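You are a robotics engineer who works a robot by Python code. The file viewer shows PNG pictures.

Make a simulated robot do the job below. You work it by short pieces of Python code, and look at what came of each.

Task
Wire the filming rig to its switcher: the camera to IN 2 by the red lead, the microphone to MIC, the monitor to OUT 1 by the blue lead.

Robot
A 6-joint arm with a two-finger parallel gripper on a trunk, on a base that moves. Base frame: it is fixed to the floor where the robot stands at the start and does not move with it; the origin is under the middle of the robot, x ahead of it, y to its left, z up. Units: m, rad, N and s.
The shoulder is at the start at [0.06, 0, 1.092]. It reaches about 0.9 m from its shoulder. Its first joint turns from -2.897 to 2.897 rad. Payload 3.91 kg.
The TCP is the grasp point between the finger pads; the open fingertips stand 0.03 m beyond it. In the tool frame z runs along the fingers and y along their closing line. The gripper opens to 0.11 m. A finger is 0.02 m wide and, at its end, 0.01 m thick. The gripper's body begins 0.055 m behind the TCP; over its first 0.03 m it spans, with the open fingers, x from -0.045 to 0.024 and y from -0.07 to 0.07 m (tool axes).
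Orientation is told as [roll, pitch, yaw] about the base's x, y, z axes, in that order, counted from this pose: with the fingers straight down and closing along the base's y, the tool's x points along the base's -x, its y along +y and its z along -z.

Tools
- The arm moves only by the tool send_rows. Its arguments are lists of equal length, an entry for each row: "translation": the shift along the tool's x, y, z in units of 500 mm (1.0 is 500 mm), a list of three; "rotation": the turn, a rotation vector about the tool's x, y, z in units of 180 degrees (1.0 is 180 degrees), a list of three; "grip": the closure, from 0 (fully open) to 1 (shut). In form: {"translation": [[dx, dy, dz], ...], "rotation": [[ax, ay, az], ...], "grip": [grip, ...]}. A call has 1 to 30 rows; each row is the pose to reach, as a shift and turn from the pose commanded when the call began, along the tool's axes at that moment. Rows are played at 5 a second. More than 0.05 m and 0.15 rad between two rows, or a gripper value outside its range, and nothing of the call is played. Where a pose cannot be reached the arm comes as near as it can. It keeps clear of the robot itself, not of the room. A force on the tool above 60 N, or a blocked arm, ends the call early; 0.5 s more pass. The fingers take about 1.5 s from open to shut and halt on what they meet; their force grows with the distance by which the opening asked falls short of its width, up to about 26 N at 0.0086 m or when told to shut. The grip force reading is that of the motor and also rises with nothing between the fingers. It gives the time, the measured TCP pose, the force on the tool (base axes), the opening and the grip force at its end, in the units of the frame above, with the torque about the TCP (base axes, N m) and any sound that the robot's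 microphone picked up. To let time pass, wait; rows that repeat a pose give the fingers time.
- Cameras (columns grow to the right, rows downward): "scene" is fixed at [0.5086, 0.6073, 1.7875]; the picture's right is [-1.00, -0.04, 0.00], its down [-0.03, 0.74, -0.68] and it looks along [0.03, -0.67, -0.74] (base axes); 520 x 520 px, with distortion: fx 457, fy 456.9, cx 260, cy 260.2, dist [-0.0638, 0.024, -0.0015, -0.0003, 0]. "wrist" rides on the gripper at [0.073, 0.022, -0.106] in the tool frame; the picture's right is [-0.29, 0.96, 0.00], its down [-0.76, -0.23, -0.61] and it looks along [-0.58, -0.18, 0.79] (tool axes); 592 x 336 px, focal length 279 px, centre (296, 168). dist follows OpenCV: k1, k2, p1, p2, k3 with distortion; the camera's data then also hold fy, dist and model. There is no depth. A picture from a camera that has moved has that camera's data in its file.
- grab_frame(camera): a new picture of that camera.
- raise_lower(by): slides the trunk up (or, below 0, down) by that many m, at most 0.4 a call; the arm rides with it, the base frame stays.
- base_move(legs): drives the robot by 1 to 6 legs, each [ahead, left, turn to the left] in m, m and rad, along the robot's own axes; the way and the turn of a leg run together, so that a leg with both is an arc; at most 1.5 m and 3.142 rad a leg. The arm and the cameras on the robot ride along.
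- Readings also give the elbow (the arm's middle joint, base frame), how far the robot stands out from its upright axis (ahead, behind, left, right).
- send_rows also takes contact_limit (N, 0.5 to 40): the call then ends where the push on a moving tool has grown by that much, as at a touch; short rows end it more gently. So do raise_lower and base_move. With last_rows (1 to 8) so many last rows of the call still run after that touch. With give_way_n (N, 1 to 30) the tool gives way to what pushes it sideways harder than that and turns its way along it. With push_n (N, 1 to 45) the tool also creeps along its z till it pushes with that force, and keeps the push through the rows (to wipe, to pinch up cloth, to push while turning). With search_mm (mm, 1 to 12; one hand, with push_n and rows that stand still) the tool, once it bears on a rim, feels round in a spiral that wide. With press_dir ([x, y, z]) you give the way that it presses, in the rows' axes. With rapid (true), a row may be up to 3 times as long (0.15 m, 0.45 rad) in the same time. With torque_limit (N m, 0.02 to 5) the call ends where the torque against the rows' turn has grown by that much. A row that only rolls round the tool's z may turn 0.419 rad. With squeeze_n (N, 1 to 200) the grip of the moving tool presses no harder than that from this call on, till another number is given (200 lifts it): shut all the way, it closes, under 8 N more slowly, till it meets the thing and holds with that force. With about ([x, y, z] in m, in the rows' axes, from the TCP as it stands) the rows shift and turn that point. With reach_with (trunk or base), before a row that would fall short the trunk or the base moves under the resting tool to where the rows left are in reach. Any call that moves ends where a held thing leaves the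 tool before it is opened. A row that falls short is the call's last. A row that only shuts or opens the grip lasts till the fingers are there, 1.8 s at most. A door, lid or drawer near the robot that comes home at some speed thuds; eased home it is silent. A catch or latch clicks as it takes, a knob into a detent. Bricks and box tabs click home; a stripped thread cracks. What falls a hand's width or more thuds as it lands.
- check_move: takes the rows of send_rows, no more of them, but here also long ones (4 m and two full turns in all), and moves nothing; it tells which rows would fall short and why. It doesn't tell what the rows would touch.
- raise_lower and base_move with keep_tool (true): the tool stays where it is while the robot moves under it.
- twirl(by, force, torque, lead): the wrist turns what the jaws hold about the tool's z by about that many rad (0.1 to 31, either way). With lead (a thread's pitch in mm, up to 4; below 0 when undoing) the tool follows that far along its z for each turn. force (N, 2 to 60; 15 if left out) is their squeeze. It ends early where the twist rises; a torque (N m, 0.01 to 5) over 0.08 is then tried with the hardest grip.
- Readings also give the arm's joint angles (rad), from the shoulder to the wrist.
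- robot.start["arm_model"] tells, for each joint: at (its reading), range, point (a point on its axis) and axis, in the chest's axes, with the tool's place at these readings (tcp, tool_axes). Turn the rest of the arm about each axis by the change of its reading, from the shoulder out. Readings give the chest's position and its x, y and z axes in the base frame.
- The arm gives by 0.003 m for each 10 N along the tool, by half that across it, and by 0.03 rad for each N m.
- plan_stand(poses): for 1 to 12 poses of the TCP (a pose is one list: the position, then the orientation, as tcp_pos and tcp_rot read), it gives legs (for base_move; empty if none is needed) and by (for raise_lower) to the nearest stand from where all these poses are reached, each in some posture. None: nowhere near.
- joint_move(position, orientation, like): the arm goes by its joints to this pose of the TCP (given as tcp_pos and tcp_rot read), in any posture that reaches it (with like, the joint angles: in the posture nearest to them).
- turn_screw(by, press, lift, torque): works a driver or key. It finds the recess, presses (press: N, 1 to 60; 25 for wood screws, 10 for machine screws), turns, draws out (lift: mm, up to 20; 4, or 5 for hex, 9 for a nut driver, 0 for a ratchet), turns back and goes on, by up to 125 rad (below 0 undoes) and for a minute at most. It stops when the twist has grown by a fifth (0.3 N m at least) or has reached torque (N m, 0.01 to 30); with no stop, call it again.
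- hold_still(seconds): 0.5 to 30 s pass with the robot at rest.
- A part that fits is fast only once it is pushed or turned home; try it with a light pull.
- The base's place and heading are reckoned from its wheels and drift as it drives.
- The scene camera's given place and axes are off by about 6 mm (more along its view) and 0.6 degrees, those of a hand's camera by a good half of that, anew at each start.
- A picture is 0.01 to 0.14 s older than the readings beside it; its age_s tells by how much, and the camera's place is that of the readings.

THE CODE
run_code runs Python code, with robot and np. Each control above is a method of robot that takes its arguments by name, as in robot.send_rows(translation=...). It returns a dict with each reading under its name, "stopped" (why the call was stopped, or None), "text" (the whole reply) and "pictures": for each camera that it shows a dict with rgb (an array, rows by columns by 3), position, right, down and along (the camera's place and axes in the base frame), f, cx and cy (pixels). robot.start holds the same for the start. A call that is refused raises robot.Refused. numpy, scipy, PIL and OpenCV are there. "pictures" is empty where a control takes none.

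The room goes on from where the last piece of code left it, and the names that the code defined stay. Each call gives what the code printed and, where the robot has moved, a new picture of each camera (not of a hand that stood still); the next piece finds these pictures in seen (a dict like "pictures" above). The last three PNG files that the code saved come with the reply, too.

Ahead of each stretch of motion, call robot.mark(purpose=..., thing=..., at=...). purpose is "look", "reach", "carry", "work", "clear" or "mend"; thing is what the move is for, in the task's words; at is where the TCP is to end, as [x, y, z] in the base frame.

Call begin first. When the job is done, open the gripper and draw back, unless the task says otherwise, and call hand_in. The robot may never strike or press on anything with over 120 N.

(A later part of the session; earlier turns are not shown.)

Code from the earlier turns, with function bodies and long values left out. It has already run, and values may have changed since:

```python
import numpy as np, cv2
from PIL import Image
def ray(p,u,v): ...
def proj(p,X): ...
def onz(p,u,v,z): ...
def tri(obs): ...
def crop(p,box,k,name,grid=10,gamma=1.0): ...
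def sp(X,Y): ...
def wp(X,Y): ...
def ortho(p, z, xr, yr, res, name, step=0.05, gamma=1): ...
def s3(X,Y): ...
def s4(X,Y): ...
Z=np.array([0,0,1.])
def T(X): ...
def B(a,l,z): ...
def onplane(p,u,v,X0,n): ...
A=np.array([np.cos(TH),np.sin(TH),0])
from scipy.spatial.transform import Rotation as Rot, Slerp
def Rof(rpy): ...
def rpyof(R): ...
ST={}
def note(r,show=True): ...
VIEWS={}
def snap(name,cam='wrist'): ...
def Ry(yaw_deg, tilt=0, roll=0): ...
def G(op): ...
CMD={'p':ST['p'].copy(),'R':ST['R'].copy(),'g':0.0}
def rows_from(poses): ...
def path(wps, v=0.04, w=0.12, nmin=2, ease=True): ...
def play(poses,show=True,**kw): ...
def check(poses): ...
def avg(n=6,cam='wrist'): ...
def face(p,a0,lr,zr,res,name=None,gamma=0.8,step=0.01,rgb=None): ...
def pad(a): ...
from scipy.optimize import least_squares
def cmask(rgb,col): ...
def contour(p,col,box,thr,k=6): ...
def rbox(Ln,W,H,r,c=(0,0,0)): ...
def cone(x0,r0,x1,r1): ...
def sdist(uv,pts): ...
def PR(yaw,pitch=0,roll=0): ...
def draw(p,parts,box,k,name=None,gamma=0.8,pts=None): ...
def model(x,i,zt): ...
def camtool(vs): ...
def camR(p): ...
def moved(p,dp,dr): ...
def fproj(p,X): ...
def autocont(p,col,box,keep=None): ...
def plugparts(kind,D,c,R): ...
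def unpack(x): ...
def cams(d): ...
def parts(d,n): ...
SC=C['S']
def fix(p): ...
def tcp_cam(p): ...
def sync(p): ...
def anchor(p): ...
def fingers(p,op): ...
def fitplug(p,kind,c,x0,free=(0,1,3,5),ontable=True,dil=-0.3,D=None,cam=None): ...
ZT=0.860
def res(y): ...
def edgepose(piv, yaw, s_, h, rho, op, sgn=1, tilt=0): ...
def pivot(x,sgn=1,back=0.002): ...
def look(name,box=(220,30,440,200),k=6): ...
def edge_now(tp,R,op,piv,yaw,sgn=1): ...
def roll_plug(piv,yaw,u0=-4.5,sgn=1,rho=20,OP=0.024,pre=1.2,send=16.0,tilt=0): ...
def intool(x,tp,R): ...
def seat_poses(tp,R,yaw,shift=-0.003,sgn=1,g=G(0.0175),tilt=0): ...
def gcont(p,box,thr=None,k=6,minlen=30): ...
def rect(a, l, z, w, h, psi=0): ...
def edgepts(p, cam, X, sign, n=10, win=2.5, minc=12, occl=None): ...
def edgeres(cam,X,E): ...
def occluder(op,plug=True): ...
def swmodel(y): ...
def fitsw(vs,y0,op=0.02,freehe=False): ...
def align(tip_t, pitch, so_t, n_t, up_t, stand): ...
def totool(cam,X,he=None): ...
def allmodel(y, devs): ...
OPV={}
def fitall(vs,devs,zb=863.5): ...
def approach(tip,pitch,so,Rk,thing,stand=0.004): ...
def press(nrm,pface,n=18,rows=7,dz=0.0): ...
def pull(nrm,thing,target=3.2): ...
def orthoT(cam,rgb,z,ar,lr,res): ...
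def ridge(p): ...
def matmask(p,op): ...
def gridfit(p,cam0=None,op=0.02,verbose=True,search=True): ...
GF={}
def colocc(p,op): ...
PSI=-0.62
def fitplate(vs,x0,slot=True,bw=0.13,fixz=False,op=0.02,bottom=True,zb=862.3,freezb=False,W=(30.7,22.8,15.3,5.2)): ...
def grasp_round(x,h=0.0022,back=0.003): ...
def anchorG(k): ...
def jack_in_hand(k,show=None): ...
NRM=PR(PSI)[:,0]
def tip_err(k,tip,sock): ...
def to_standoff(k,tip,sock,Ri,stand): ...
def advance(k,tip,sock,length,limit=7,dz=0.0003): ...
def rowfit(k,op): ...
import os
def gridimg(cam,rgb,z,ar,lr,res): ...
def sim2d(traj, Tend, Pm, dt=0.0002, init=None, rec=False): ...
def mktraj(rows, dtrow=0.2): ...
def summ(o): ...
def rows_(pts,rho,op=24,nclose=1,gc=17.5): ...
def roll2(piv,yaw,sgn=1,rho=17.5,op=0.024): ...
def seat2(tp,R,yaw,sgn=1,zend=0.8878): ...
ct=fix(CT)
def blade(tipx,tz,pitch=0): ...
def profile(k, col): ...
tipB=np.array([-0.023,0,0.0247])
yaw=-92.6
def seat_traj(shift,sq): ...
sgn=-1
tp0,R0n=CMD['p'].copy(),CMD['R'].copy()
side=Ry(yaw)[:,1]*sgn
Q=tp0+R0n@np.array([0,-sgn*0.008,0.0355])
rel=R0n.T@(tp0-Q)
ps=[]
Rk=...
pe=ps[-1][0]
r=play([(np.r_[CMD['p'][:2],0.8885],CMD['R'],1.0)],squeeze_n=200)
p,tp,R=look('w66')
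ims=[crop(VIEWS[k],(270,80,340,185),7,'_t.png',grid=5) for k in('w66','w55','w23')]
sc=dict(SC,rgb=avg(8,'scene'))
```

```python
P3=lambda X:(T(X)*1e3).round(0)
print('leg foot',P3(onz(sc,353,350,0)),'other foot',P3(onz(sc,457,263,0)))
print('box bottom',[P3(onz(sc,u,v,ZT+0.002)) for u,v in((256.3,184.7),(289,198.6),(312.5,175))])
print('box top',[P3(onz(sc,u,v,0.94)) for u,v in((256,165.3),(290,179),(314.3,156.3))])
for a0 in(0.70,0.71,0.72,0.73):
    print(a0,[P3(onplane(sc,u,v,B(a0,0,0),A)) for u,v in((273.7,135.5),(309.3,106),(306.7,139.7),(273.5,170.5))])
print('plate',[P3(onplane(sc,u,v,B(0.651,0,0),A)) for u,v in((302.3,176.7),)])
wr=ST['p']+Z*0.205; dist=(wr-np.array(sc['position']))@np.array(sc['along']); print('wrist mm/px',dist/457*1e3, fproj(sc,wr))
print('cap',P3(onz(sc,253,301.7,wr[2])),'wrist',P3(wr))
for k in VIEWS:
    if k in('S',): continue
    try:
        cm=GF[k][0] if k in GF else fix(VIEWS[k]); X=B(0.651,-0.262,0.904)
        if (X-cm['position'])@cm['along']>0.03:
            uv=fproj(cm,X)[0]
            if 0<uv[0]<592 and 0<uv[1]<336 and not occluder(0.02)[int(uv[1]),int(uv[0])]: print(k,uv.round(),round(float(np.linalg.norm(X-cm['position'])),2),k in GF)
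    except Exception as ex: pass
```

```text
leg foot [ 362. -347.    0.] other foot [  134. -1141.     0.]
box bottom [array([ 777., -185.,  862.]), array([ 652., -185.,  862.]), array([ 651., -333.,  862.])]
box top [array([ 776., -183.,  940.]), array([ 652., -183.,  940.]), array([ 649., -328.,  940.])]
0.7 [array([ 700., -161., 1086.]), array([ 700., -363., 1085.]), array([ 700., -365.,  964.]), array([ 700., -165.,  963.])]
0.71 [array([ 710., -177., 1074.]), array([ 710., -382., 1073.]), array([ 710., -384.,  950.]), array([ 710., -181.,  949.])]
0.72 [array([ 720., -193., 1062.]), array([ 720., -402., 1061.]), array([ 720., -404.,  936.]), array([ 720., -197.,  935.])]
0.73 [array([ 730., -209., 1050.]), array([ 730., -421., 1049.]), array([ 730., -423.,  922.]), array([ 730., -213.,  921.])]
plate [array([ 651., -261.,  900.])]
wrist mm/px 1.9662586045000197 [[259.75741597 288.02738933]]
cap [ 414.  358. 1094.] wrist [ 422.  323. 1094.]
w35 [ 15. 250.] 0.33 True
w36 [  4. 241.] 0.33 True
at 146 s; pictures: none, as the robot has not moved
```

```python
anchorG('w66'); CMD['R']=Rot.from_matrix([ST['R'],tcp_cam(VIEWS['w66'])[1]]).mean().as_matrix(); CMD['p'][2]=0.8888
robot.mark(purpose='carry',thing='blue lead to the monitor',at=B(0.607,-0.262,0.928).tolist())
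ps=path([(B(0.424,0.315,0.925),Ry(-90),1.0),(B(0.430,0.25,0.962),Ry(-80),1.0),(B(0.445,0.13,0.975),Ry(-62),1.0)],v=0.03,w=0.13)
print(len(ps)); check(ps)
r=play(ps)
if not r['stopped']:
    r=note(robot.base_move(legs=[[0,-0.16,0]])); print(r['text'])
    CMD.update(p=ST['p'].copy(),R=ST['R'].copy())
p,tp,R=look('w67'); GF['w67']=gridfit(p)
```

```text
9
every row is in reach
t 148.7 T [0.4461 0.1289 0.9765] rot [-2.000e-03  1.000e-03 -1.648e+00] F [-0.4 -0.  -0.3] Tq [ 0.02  0.02 -0.01] open 0.0208 gf 23.3 stopped None
   joint angles: [0.342, 0.234, 0.0, 1.834, 0.0, 1.075, 0.726] | joints allow a turn about the tool's z of: [2.269, -3.665]
t 150.4 T [ 0.4442 -0.0302  0.9745] rot [-0.003  0.    -1.646] F [ 0.4 -0.4 -0.1] Tq [ 0.04 -0.05 -0.03] open 0.0208 gf 24.1 stopped None
   joint angles: [0.339, 0.234, 0.0, 1.834, 0.0, 1.073, 0.73]
clock: 150.4
tcp_pos: [0.3584, -0.2641, 0.9745]
tcp_rot: [-0.003, 0.0, -1.646]
contact_force: [0.1, -0.5, -0.1]
ft_torque: [0.01, -0.06, -0.03]
opening: 0.0208
grasp_force: 24.1
joint angles: [0.339, 0.234, 0.0, 1.834, 0.0, 1.073, 0.73]
elbow: [0.1857, -0.0413, 1.3685]
trunk travel left (down, up): [-0.447, 0.143]
robot x, y, heading: [0.1053, 0.0355, -0.579]
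stands out: [0.438, 0.296, 0.296, 0.296]
chest position: [0.1029, 0.0356, 1.0067]
chest axes: [[0.838, -0.5456, -0.0003], [0.5456, 0.838, -0.0002], [0.0004, 0.0, 1.0]]
cam tcp [ 0.4455 -0.0288  0.9758] [-4.0000e-04  1.0000e-03 -1.6443e+00] cmd [ 0.4442 -0.0302  0.9745] [-0.003  0.    -1.646]
n 107 med 0.16 tcp [445.6 -28.3 975.4] d [ 0.2  0.5 -0.5] drot [-0.7 -1.4 -1.2] sd [0.2 0.2 0.1 1.  0.6 0.3]
at 150 s; pictures: scene, wrist, a.png
```

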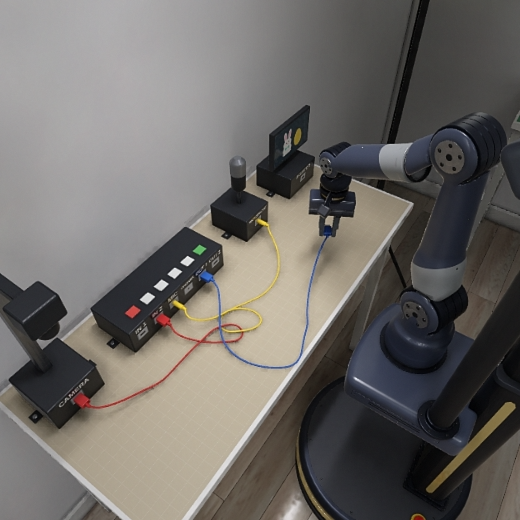

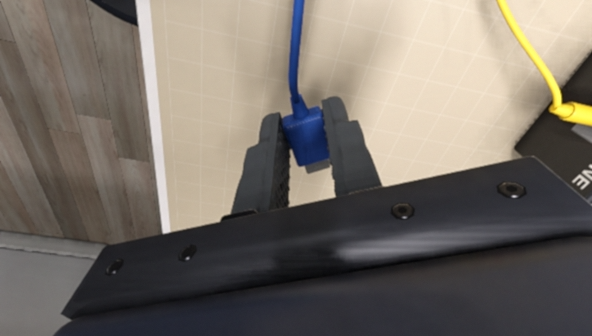

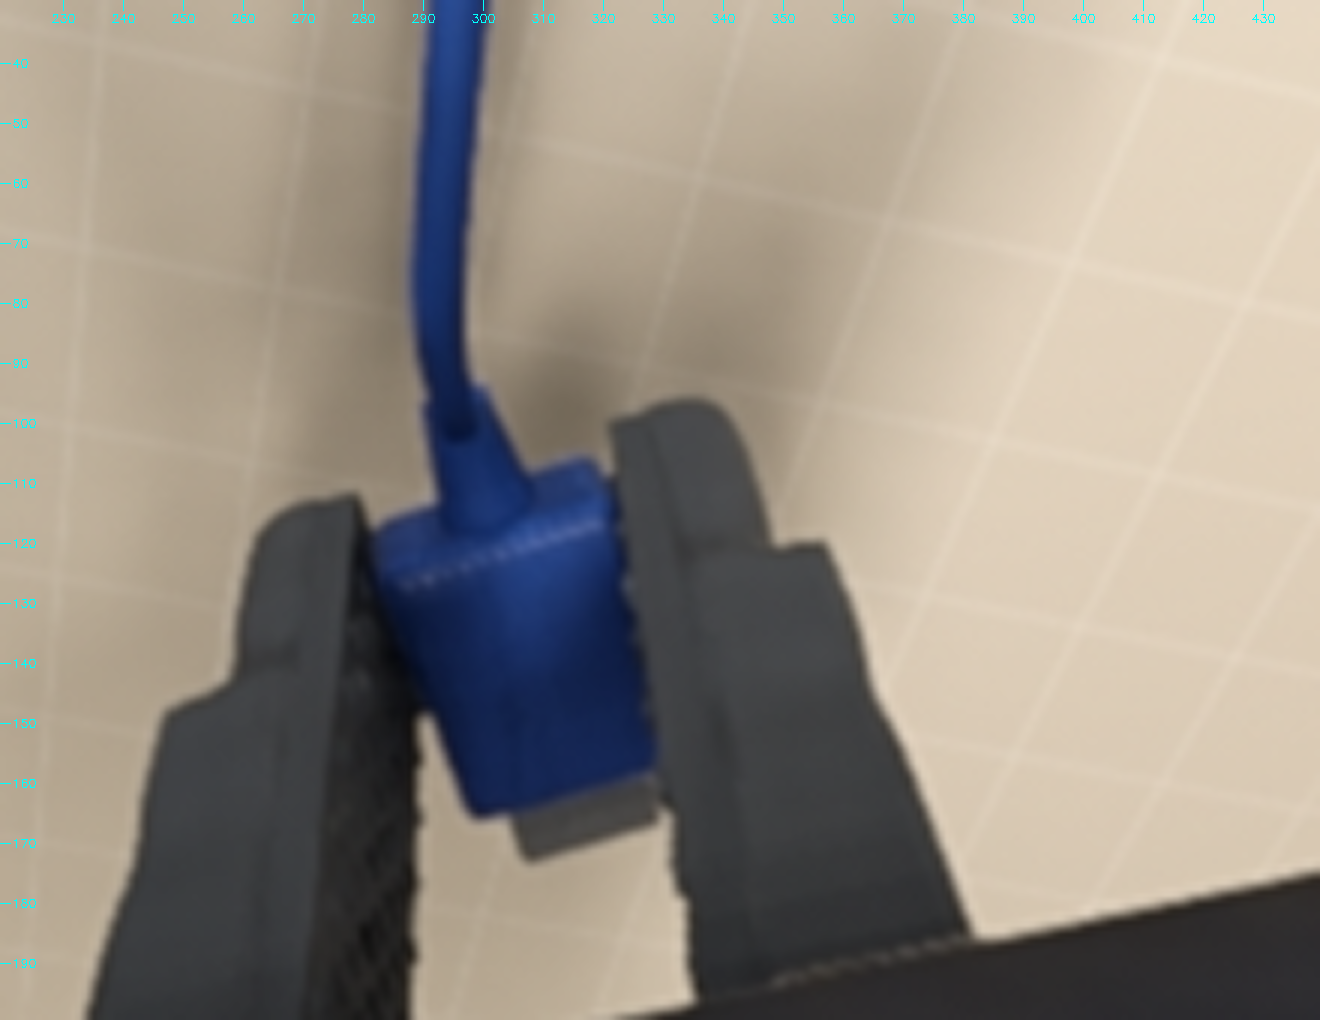

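```python
def vline(k,us,v0,slope,uc,win,mode):
    rgb=VIEWS[k]['rgb'].astype(np.float32); img={'blue':cmask(rgb,'blue'),'lum':rgb.sum(2),'ridge':rgb[...,0]}[mode]; out=[]
    for u in us:
        vs=v0+slope*(u-uc)+np.arange(-win,win,0.05); pr=cv2.remap(img,np.full((len(vs),1),u,np.float32),vs.reshape(-1,1).astype(np.float32),cv2.INTER_CUBIC)
        pr=cv2.GaussianBlur(pr,(0,0),10).ravel()
        if mode=='ridge': g=-np.gradient(np.gradient(pr))
        else: g=np.abs(np.gradient(pr))
        g[:15]=g[-15:]=-1e9; out.append((u,vs[g.argmax()]))
    out=np.array(out); co=np.polyfit(out[:,0]-uc,out[:,1],1); return out,co
EL={}
for k,(vt,vf,vh,sl) in {'w55':(162,154.5,114,-0.21),'w67':(170,162,122,-0.29),'w66':(170,162,122,-0.29)}.items():
    du=0 if k=='w55' else 2
    EL[k]=[vline(k,np.arange(307+du,325+du),vt,sl,316+du,3,'lum'),vline(k,np.arange(304+du,323+du),vf,sl,312+du,3,'blue'),vline(k,np.arange(286+du,315+du),vh,sl-0.05,301+du,2.5,'ridge')]
    print(k,[e_[1].round(3) for e_ in EL[k]])
def edge_res(k,cx,cz,roll,pitch,off):
    Rr=Rot.from_euler('yx',[pitch,roll],degrees=True).as_matrix(); out=[]
    for (pts,_),(ex,ez),o_ in zip(EL[k],((-22.2,-2.2),(-14,-5.5),(13,-5.6)),off):
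        X=(np.array([[ex+o_,-8,ez],[ex+o_,8,ez]])@Rr.T+[cx,0,cz])*1e-3; uv=fproj(ct,X)
        out.append(pts[:,1]-(uv[0,1]+(pts[:,0]-uv[0,0])*(uv[1,1]-uv[0,1])/(uv[1,0]-uv[0,0])))
    return np.concatenate(out)
f0=least_squares(lambda v:edge_res('w55',-0.8,24.7,v[3],0,v[:3]),np.zeros(4),loss='soft_l1',f_scale=0.3); print('ref offsets, roll',f0.x.round(2))
for k in('w66','w67'):
    for cz in(24.7,23.9):
        f=least_squares(lambda v:edge_res(k,v[0],cz,v[1],0,f0.x[:3]),[-5,0],loss='soft_l1',f_scale=0.3); print(k,cz,f.x.round(2),np.std(f.fun).round(2))
        f=least_squares(lambda v:edge_res(k,v[0],cz,v[1],v[2],f0.x[:3]),[-5,0,0],loss='soft_l1',f_scale=0.3); print('    ',f.x.round(2),np.std(f.fun).round(2))
```

```text
w55 [array([ -0.227, 162.639]), array([ -0.226, 154.329]), array([ -0.264, 113.72 ])]
w67 [array([ -0.304, 170.323]), array([ -0.308, 161.926]), array([ -0.327, 121.906])]
w66 [array([ -0.31 , 170.443]), array([ -0.289, 161.699]), array([ -0.337, 121.967])]
ref offsets, roll [-0.06  0.17 -2.01 -0.95]
w66 24.7 [-5.69  6.46] 0.77
     [-5.84  7.21 -2.45] 0.27
w66 23.9 [-5.19  6.68] 0.64
     [-5.33  7.29 -1.96] 0.29
w67 24.7 [-5.73  6.51] 0.78
     [-5.84  6.86 -2.38] 0.23
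w67 23.9 [-5.24  6.79] 0.64
     [-5.33  6.87 -1.89] 0.24
at 150 s; pictures: none, as the robot has not moved
```

```python
Rr=Rot.from_euler('yx',[-1.5,7.0],degrees=True).as_matrix()
tipM=np.array([-0.0053,0,0.0235])+Rr@np.array([-0.0222,0,0]); print(tipM)
Rm=Ry(PSI)@Rr.T; sock=B(0.651,-0.260,0.9046)
anchorG('w67')
ph=sock-NRM*0.016-Rm@tipM
ps=path([(B(0.490,-0.135,0.975),Ry(-40,0,2),1.0),(B(0.560,-0.235,0.955),Ry(-12)@Rr.T,1.0),(ph,Rm,1.0)],v=0.03,w=0.13)
print(len(ps),T(ph),rpyof(Rm)); check(ps)
r=play(ps)
p,tp,R=look('w68',box=(130,20,520,230),k=3); GF['w68']=gridfit(p,op=0.0208)
y,sd,MM,E=fitplate(['w68'],[651,-260,903.9],slot=True,bw=0.13,fixz=False); print(y.round(2),sd.round(2))
draw(dict(GF['w68'][0],rgb=p['rgb']),MM,np.array((270,110,370,215)),9,'b.png'); os.remove('_t.png')
```

```text
[-2.74923926e-02  7.08217186e-05  2.29232034e-02]
12 [ 0.60808391 -0.26239968  0.92805558] [ 0.12217305  0.02617994 -0.57805305]
every row is in reach
t 153.7 T [ 0.6068 -0.2644  0.9282] rot [ 0.124  0.025 -0.583] F [-0.  -0.7  0.1] Tq [-0.01 -0.01 -0.02] open 0.0208 gf 23.6 stopped None
   joint angles: [0.649, 0.99, 0.0, 0.792, 0.087, 1.454, -0.656] | joints allow a turn about the tool's z of: [3.665, -2.269]
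cam tcp [ 0.6063 -0.2631  0.9279] [ 0.1285  0.0254 -0.5812] cmd [ 0.6081 -0.2624  0.9281] [ 0.1222  0.0262 -0.5781]
n 66 med 0.12 tcp [ 608.4 -260.6  928. ] d [2.1 2.5 0.1] drot [-5.4  0.3 -1.8] sd [0.1 0.2 0.1 1.2 0.5 0.3]
[ 650.14 -259.99  903.63  862.3 ] [ 0.32 10.    0.39  0.05]
at 154 s; pictures: scene, wrist, a.png, b.png
```

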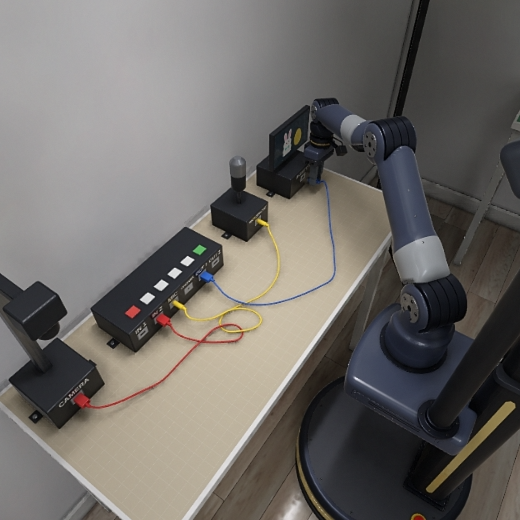

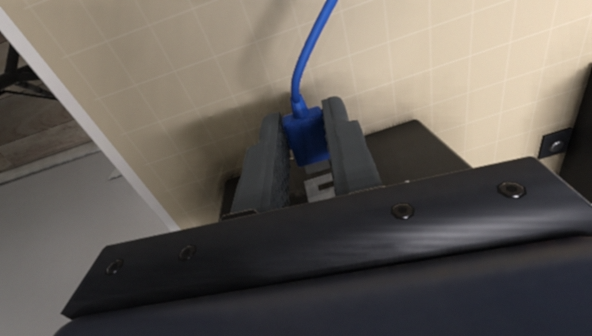

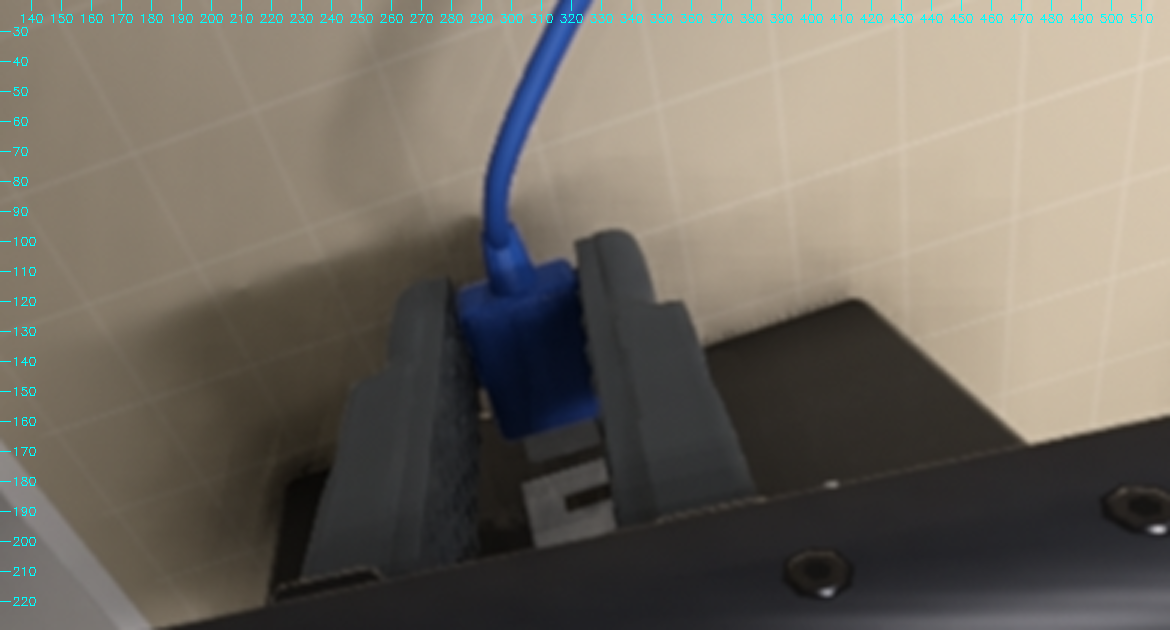

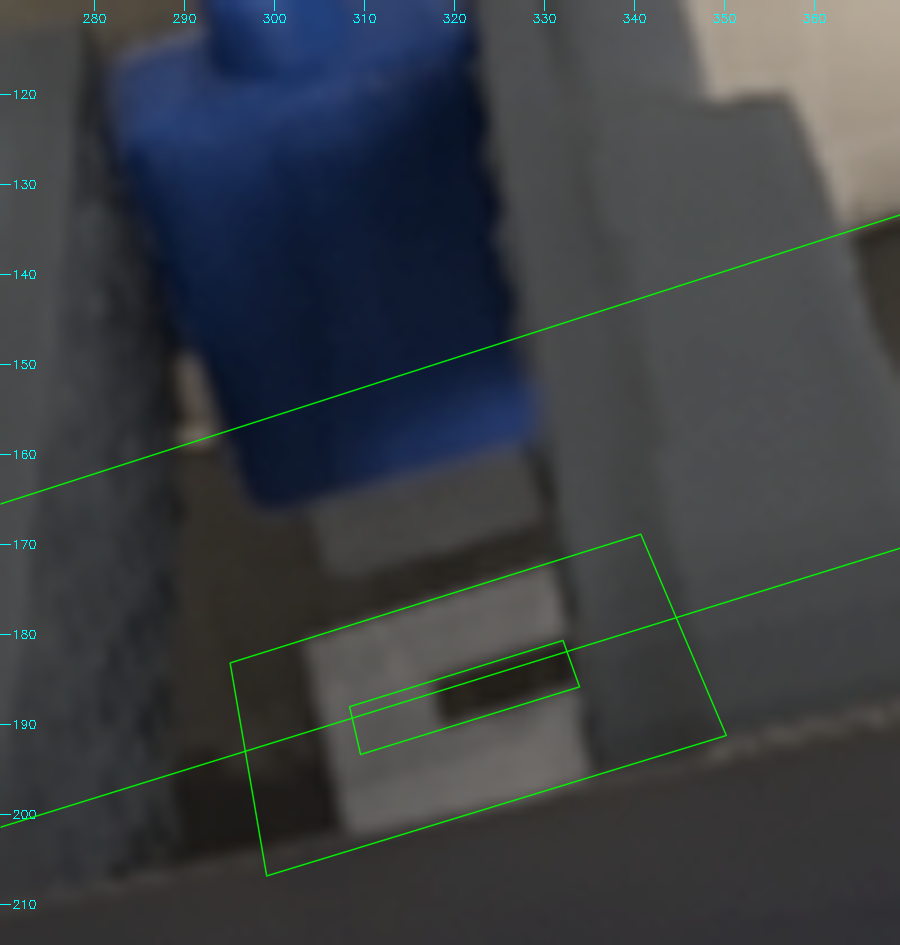

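```python
OPV['w68']=0.0208
y,sd,MM,E=fitplate(['w68'],[650.2,-254.3,903.8],slot=True,bw=0.11,fixz=False); print(y.round(2),sd.round(2))
y2,sd2,_,_=fitplate(['w68'],[650.2,-254.3,903.85],slot=True,bw=0.11,fixz=True); print(y2.round(2),sd2.round(2))
draw(dict(GF['w68'][0],rgb=p['rgb']),MM,np.array((285,145,355,215)),13,'a.png'); os.remove('_t.png')
cam=GF['w68'][0]
print([(T(onz(cam,u,v,0.8623))*1e3).round(1) for u,v in((227,178),(236,176),(367,134.5),(412,119.5))])
crop(p,(210,100,440,200),5,'b.png',gamma=0.6)
sc=dict(SC,rgb=avg(6,'scene')); Image.fromarray(gridimg(sc,sc['rgb'],ZT+0.002,(0.32,0.72),(-0.36,0.46),0.0007)).save('c.png')
```

```text
[ 650.26 -254.31  903.51  862.3 ] [0.42 0.09 0.53 0.05]
[ 650.09 -254.28  903.75  862.3 ] [0.19 0.08 0.24 0.05]
[array([ 648.5, -325.4,  862.3]), array([ 649.3, -318.5,  862.3]), array([ 650.9, -217.6,  862.3]), array([ 650.8, -184.7,  862.3])]
at 154 s; pictures: a.png, b.png, c.png
```

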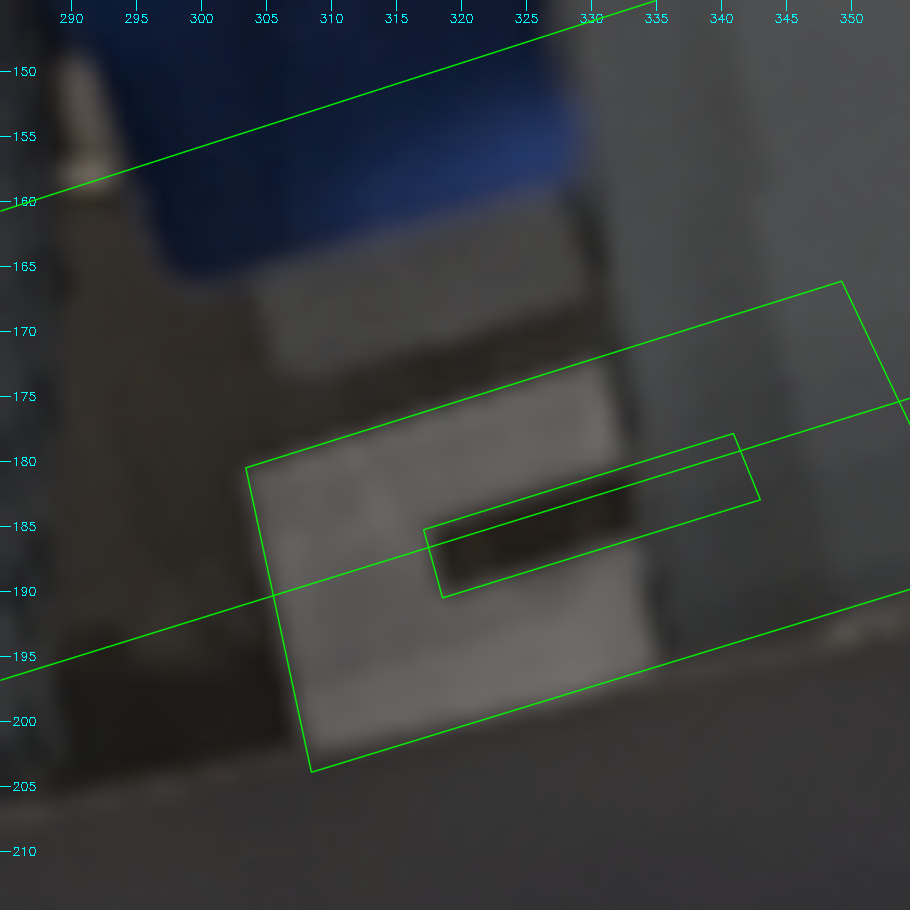

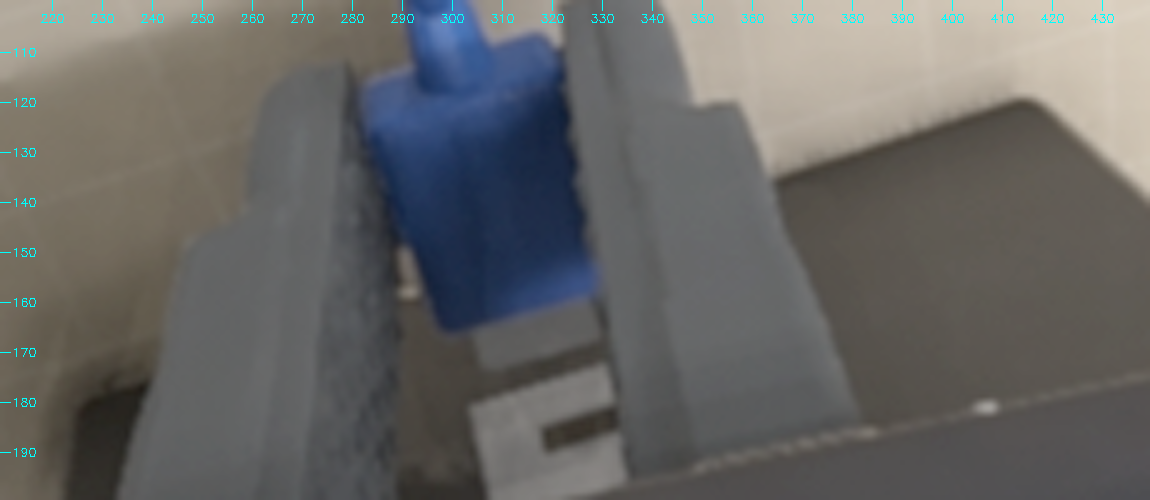

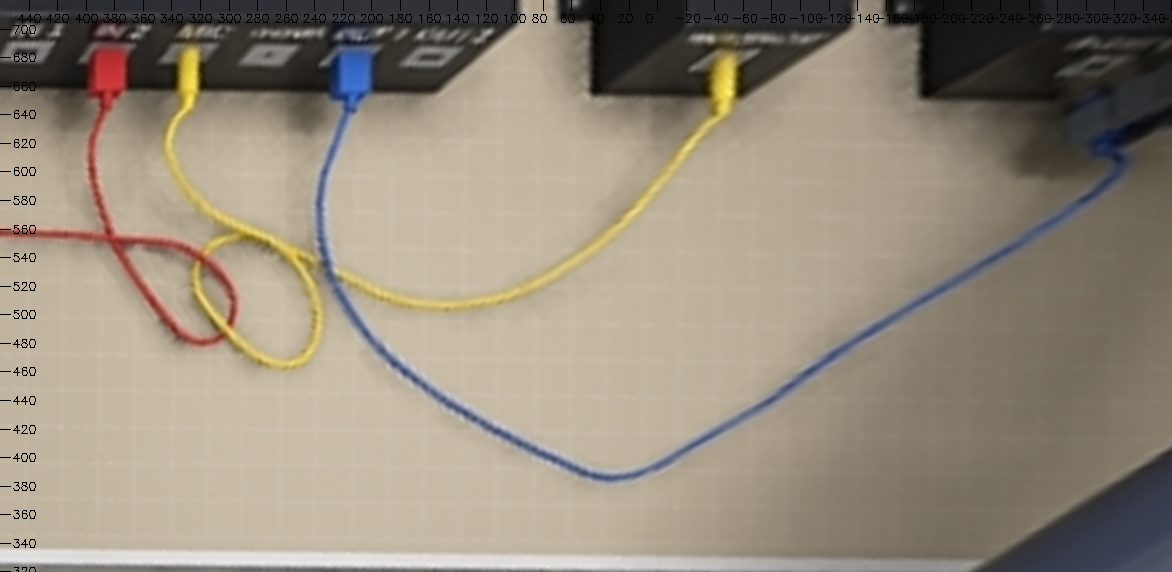

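```python
print('pred blade corners',fproj(ct,np.array([tipM+Rr@[0,s*0.0069,-0.0022] for s in(-1,1)])).round(1),'ref',fproj(ct,np.array([tipB+[0,s*0.0069,-0.0022] for s in(-1,1)])).round(1))
sock=B(0.6501,-0.2542,0.9046)
r=to_standoff('w68',tipM,sock,Rm,0.004)
p,tp,R=look('w69',box=(280,135,350,205),k=13); GF['w69']=gridfit(p,op=0.0208); OPV['w69']=0.0208
y,sd,MM,E=fitplate(['w69'],[650.1,-254.3,903.8],slot=True,bw=0.11,fixz=True); print(y.round(2),sd.round(2))
tip_err('w69',tipM,sock); print(np.degrees(Rot.from_matrix(Rm.T@GF['w69'][2]).as_rotvec()).round(2))
tg,Rt=GF['w69'][1:]
draw(dict(GF['w69'][0],rgb=p['rgb']),MM[:2]+[np.array([tg+Rt@(tipM+Rr@[dx,s*0.0069,-0.0022]) for s in(-1,1) for dx in(0,0.004)])],np.array((280,135,350,205)),13,'b.png',gamma=0.55); os.remove('_t.png')
```

```text
pred blade corners [[306.8 173.9]
 [330.  166.7]] ref [[304.  165.4]
 [327.6 159.8]]
t 154.5 T [ 0.6175 -0.2612  0.9278] rot [ 0.121  0.034 -0.572] F [-0.2  0.5  0.4] Tq [ 0.02  0.01 -0.02] open 0.0208 gf 23.8 stopped None
   joint angles: [0.632, 1.014, 0.0, 0.745, 0.079, 1.48, -0.644] | joints allow a turn about the tool's z of: [3.665, -2.269]
cam tcp [ 0.6165 -0.2592  0.9284] [ 0.1222  0.0337 -0.5723] cmd [ 0.6192 -0.2567  0.9281] [ 0.1222  0.0262 -0.5781]
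n 64 med 0.16 tcp [ 618.8 -256.9  928. ] d [ 2.3  2.3 -0.4] drot [-5.5 -2.4 -2.6] sd [0.1 0.2 0.1 1.1 0.5 0.3]
[ 649.84 -253.94  903.82  862.3 ] [0.22 0.08 0.27 0.05]
tip rel socket (along,left,up) mm [-4.52 -0.21 -0.23]
[ 0.32  0.31 -0.13]
at 155 s; pictures: scene, wrist, a.png, b.png
```

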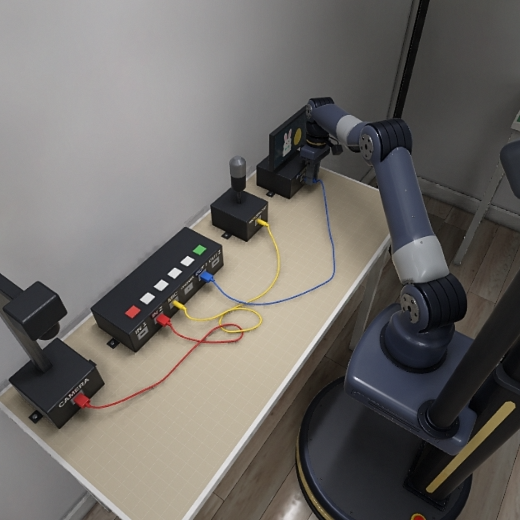

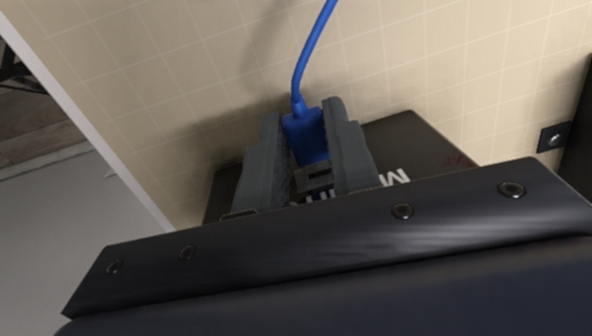

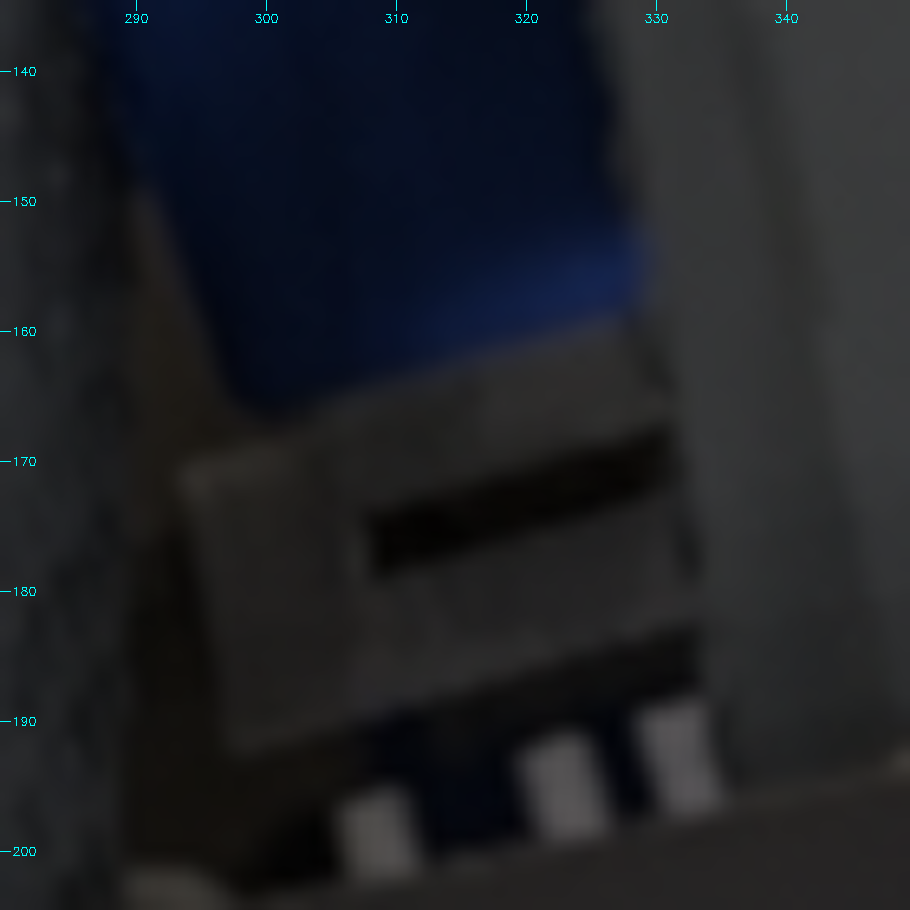

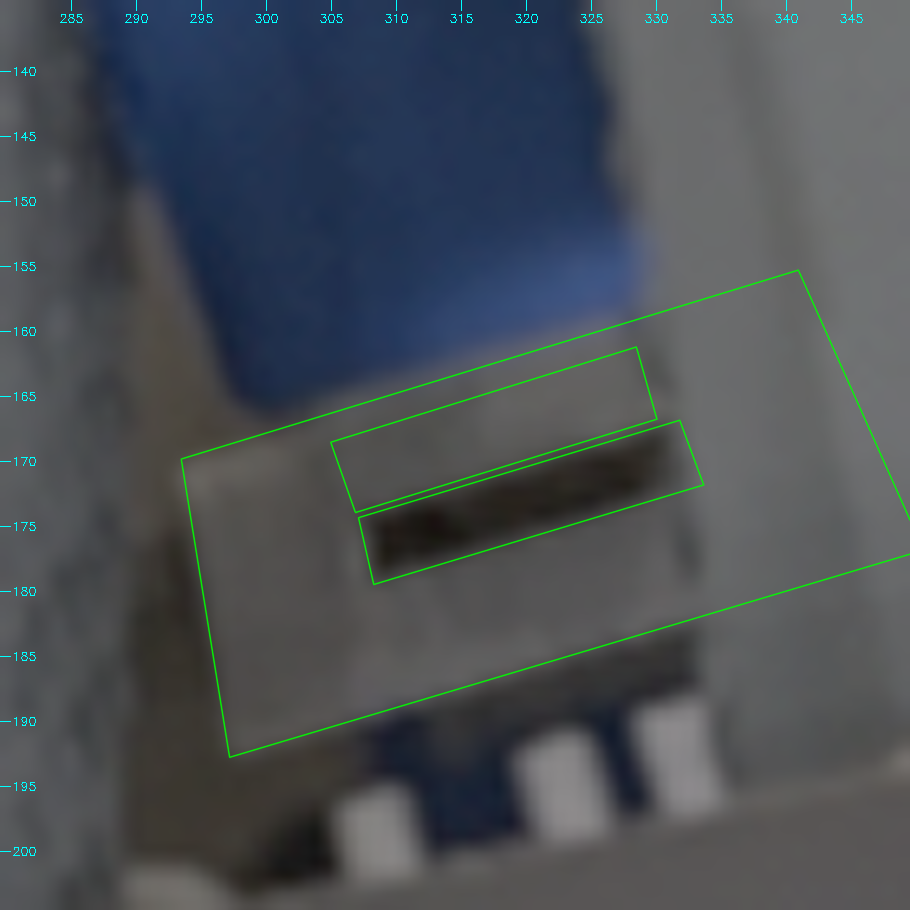

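```python
sock=B(0.64995,-0.2540,0.9045)
robot.mark(purpose='work',thing='blue lead into the monitor',at=(sock+NRM*0.008-Rm@tipM).tolist())
r,depth,pface=advance('w69',tipM,sock,0.008,dz=0.0002)
p,tp,R=look('w70',box=None); GF['w70']=gridfit(p,op=0.0208); tip_err('w70',tipM,sock)
crop(p,(280,135,350,205),13,'a.png',gamma=0.55);
```

```text
tip rel socket (along,left,up) mm [-4.37 -0.41 -0.13]
t 156.5 T [ 0.6222 -0.2608  0.9307] rot [ 0.121  0.037 -0.575] F [-1.3 -1.4 -0.4] Tq [-0.05  0.08 -0.04] open 0.02 gf 22.3 stopped stopped in row 8: the force on the tool changed by as much as was asked; the commanded pose now lies on the row's line, as far along as the tool got
   joint angles: [0.625, 1.026, 0.0, 0.717, 0.075, 1.497, -0.635] | joints allow a turn about the tool's z of: [3.491, -2.269] | stopped in row 8: the force on the tool changed by as much as was asked; the commanded pose now lies on the row's line, as far along as the tool got
depth 0.3
cam tcp [ 0.621  -0.2593  0.9296] [ 0.1224  0.039  -0.571 ] cmd [ 0.6222 -0.2608  0.9307] [ 0.121  0.037 -0.575]
n 64 med 0.14 tcp [ 623.4 -257.1  929.4] d [ 2.4  2.1 -0.1] drot [-5.7 -1.6 -3.2] sd [0.2 0.2 0.1 1.1 0.5 0.3]
tip rel socket (along,left,up) mm [ 0.09 -0.57  1.15]
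at 157 s; pictures: scene, wrist, a.png
```

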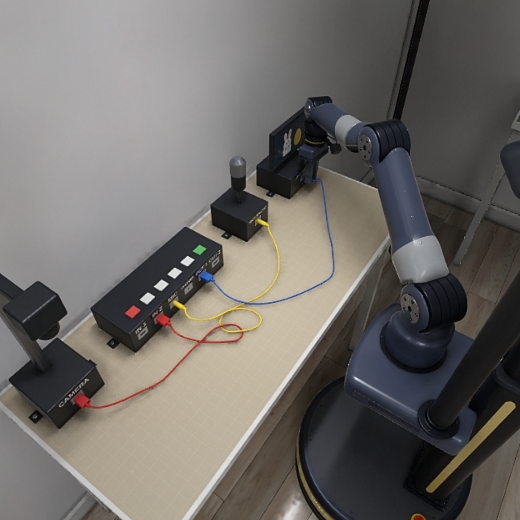

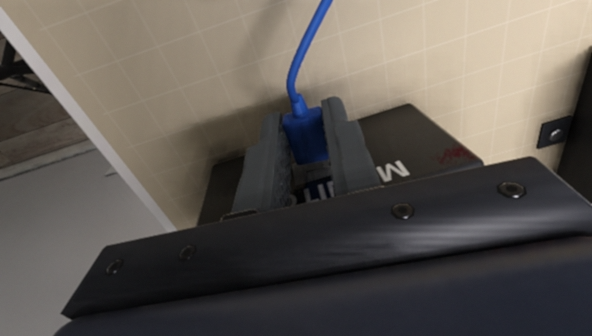

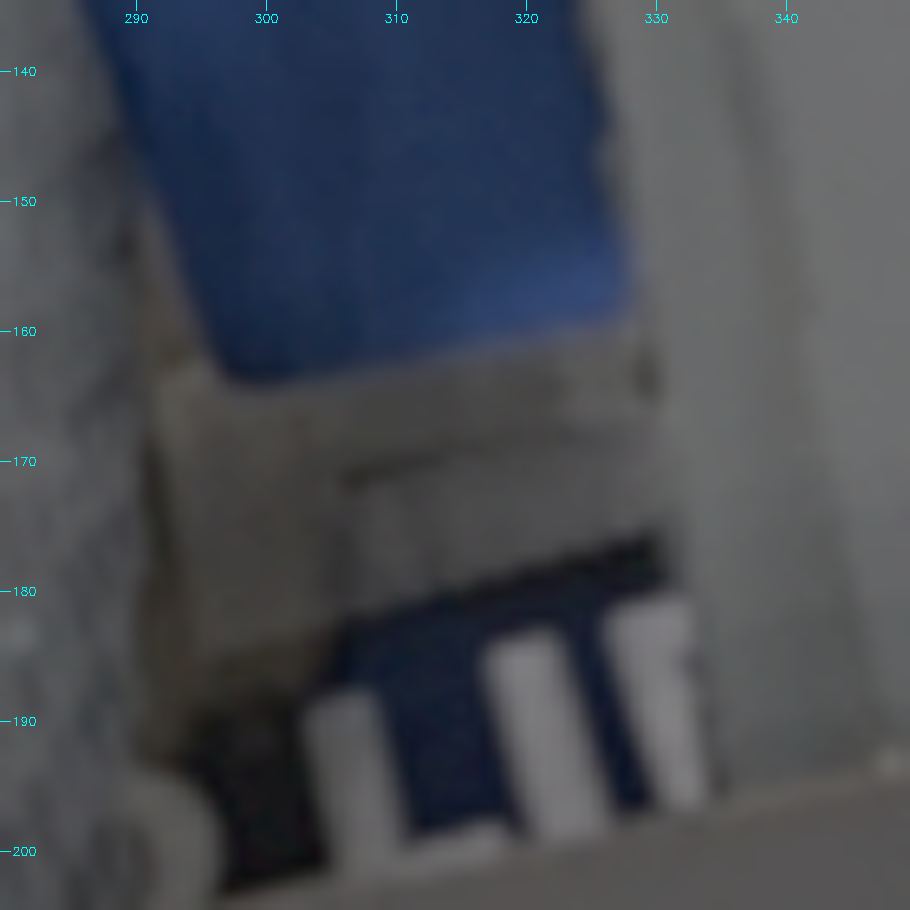

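```python
VIEWS['w70']['rgb']=avg(16); p=VIEWS['w70']
ims=[crop(VIEWS[k],(270,80,340,195),7,'_t.png',grid=5,gamma=0.55) for k in('w70','w69','w58')]; os.remove('_t.png')
Image.fromarray(np.concatenate(ims,1)).save('a.png')
EL['w70']=[vline('w70',np.arange(307,314),168.6,-0.22,318,1.6,'lum'),vline('w70',np.arange(304,325),162,-0.22,314,3,'blue'),vline('w70',np.arange(288,317),121.5,-0.26,303,3,'ridge')]
print([e_[1].round(3) for e_ in EL['w70']])
for k in('w58','w69'):
    du=0 if k=='w58' else 2; print(k,vline(k,np.arange(304+du,323+du),154.5+du*3.7,-0.22-du*0.04,312+du,3,'blue')[1].round(3),vline(k,np.arange(286+du,315+du),114+du*4,-0.26-du*0.03,301+du,2.5,'ridge')[1].round(3))
```

```text
[array([ -0.224, 168.457]), array([ -0.192, 161.474]), array([ -0.227, 120.266])]
w58 [ -0.268 154.129] [ -0.244 113.189]
w69 [ -0.281 162.113] [ -0.313 121.135]
at 157 s; pictures: a.png
```

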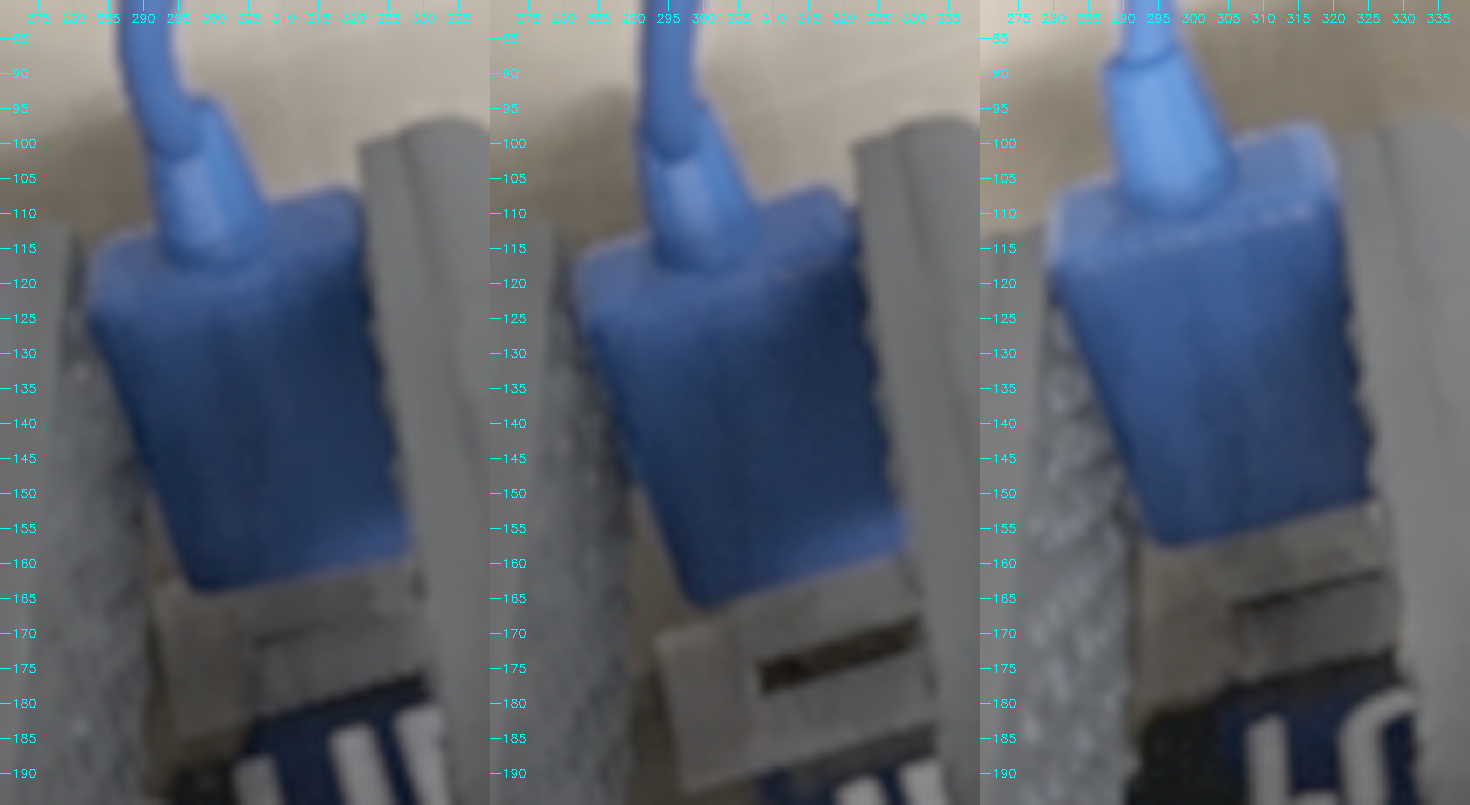

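```python
Rr=Rot.from_euler('yx',[-1.5,-0.5],degrees=True).as_matrix(); Rm=Ry(PSI)@Rr.T
tipM=np.array([-0.0275,0,0.0229])
anchorG('w70'); CMD['R']=GF['w70'][2].copy()
sock=B(0.64995,-0.2540,0.9047)
t_now=CMD['p']+CMD['R']@tipM; t_to=sock-NRM*0.0013
sl=Slerp([0,1],Rot.from_matrix([CMD['R'],Rm])); ps=[]
for u,w_ in((0.3,0.6),(0.75,1),(1,1)):
    Rk=sl(u).as_matrix(); ps.append((t_now+(t_to-t_now)*w_-Rk@tipM,Rk,1.0))
robot.mark(purpose='mend',thing='blue lead: level the plug at the monitor socket',at=ps[-1][0].tolist())
r=play(ps)
p,tp,R=look('w71',box=None); GF['w71']=gridfit(p,op=0.02); tip_err('w71',tipM,sock); print(np.degrees(Rot.from_matrix(Rm.T@GF['w71'][2]).as_rotvec()).round(2))
y,sd,MM,E=fitplate(['w71'],[650.0,-254.0,903.8],slot=False,bw=0.11,fixz=True); print(y.round(2),sd.round(2))
ims=[crop(VIEWS[k],(280,135,340,195),11,'_t.png',grid=5,gamma=0.55) for k in('w71','w58')]; os.remove('_t.png')
Image.fromarray(np.concatenate(ims,1)).save('a.png')
```

```text
t 157.5 T [ 0.6203 -0.2568  0.9285] rot [-0.004  0.012 -0.579] F [-0.8 -0.5  1.5] Tq [ 0.   -0.02  0.03] open 0.02 gf 21.6 stopped None
   joint angles: [0.593, 0.953, 0.0, 0.853, -0.009, 1.34, -0.59] | joints allow a turn about the tool's z of: [3.491, -2.269]
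cam tcp [ 0.6199 -0.2571  0.9278] [-0.0018  0.0119 -0.58  ] cmd [ 0.6218 -0.2535  0.9283] [-0.0087  0.0262 -0.5781]
n 59 med 0.15 tcp [ 621.3 -252.8  928.5] d [1.4 4.3 0.7] drot [-6.2 -4.3 -1.1] sd [0.1 0.2 0.1 1.2 0.5 0.3]
tip rel socket (along,left,up) mm [-1.35  0.64  0.71]
[-0.05 -1.06  0.19]
[ 649.92 -254.    903.66  862.3 ] [ 0.21 10.    0.22  0.05]
at 158 s; pictures: scene, wrist, a.png
```

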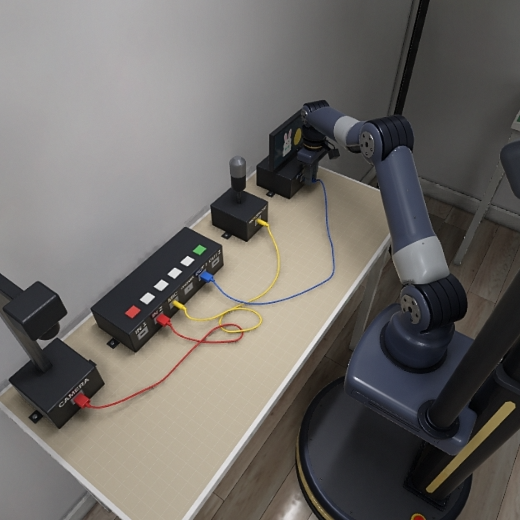

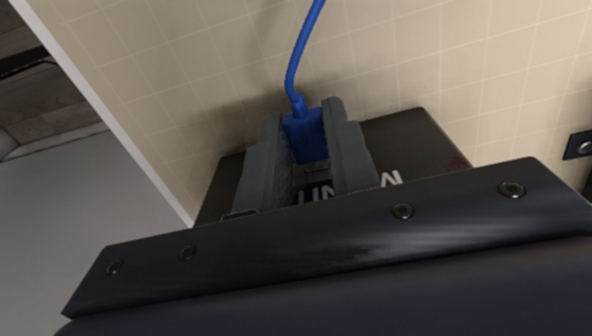

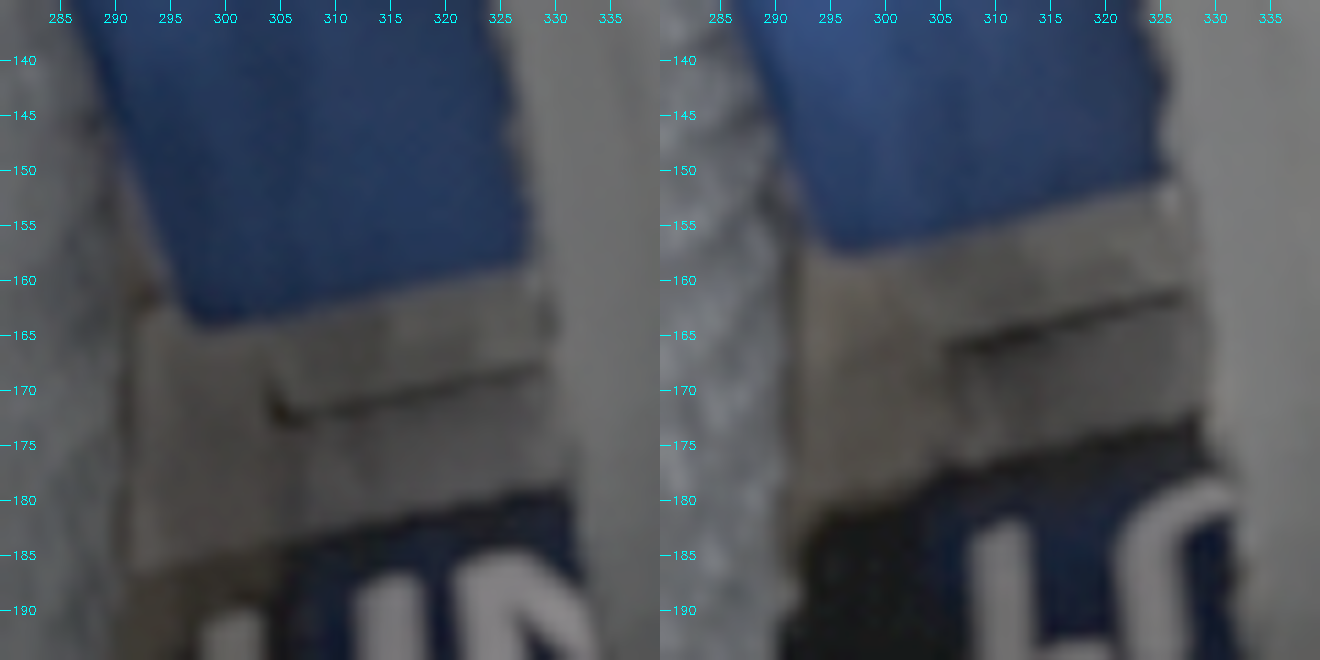

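```python
sock=B(0.64995,-0.2540,0.9054)
robot.mark(purpose='work',thing='blue lead into the monitor',at=(sock+NRM*0.008-Rm@tipM).tolist())
r,depth,pface=advance('w71',tipM,sock,0.008,dz=0.0001)
p,tp,R=look('w72',box=None); GF['w72']=gridfit(p,op=0.02); tip_err('w72',tipM,sock)
ims=[crop(VIEWS[k],(280,135,340,195),11,'_t.png',grid=5,gamma=0.55) for k in('w72','w59')]; os.remove('_t.png')
Image.fromarray(np.concatenate(ims,1)).save('a.png')
```

```text
tip rel socket (along,left,up) mm [-1.35  0.64  0.01]
t 159.2 T [ 0.6231 -0.2589  0.9287] rot [ 0.001  0.019 -0.578] F [-3.   0.9  2.3] Tq [ 0.02 -0.03 -0.01] open 0.02 gf 22.0 stopped stopped in row 6: the force on the tool changed by as much as was asked; the commanded pose now lies on the row's line, as far along as the tool got
   joint angles: [0.592, 0.97, 0.0, 0.824, -0.01, 1.363, -0.588] | joints allow a turn about the tool's z of: [3.491, -2.269] | stopped in row 6: the force on the tool changed by as much as was asked; the commanded pose now lies on the row's line, as far along as the tool got
depth 1.4
cam tcp [ 0.6236 -0.2547  0.9289] [ 0.0012  0.0194 -0.5769] cmd [ 0.6231 -0.2589  0.9287] [ 0.001  0.019 -0.578]
n 59 med 0.17 tcp [ 624.5 -254.   928.7] d [ 0.9  0.7 -0.2] drot [-5.  -2.  -3.1] sd [0.1 0.2 0.1 1.2 0.5 0.4]
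tip rel socket (along,left,up) mm [ 1.66 -0.37 -0.06]
at 159 s; pictures: scene, wrist, a.png
```

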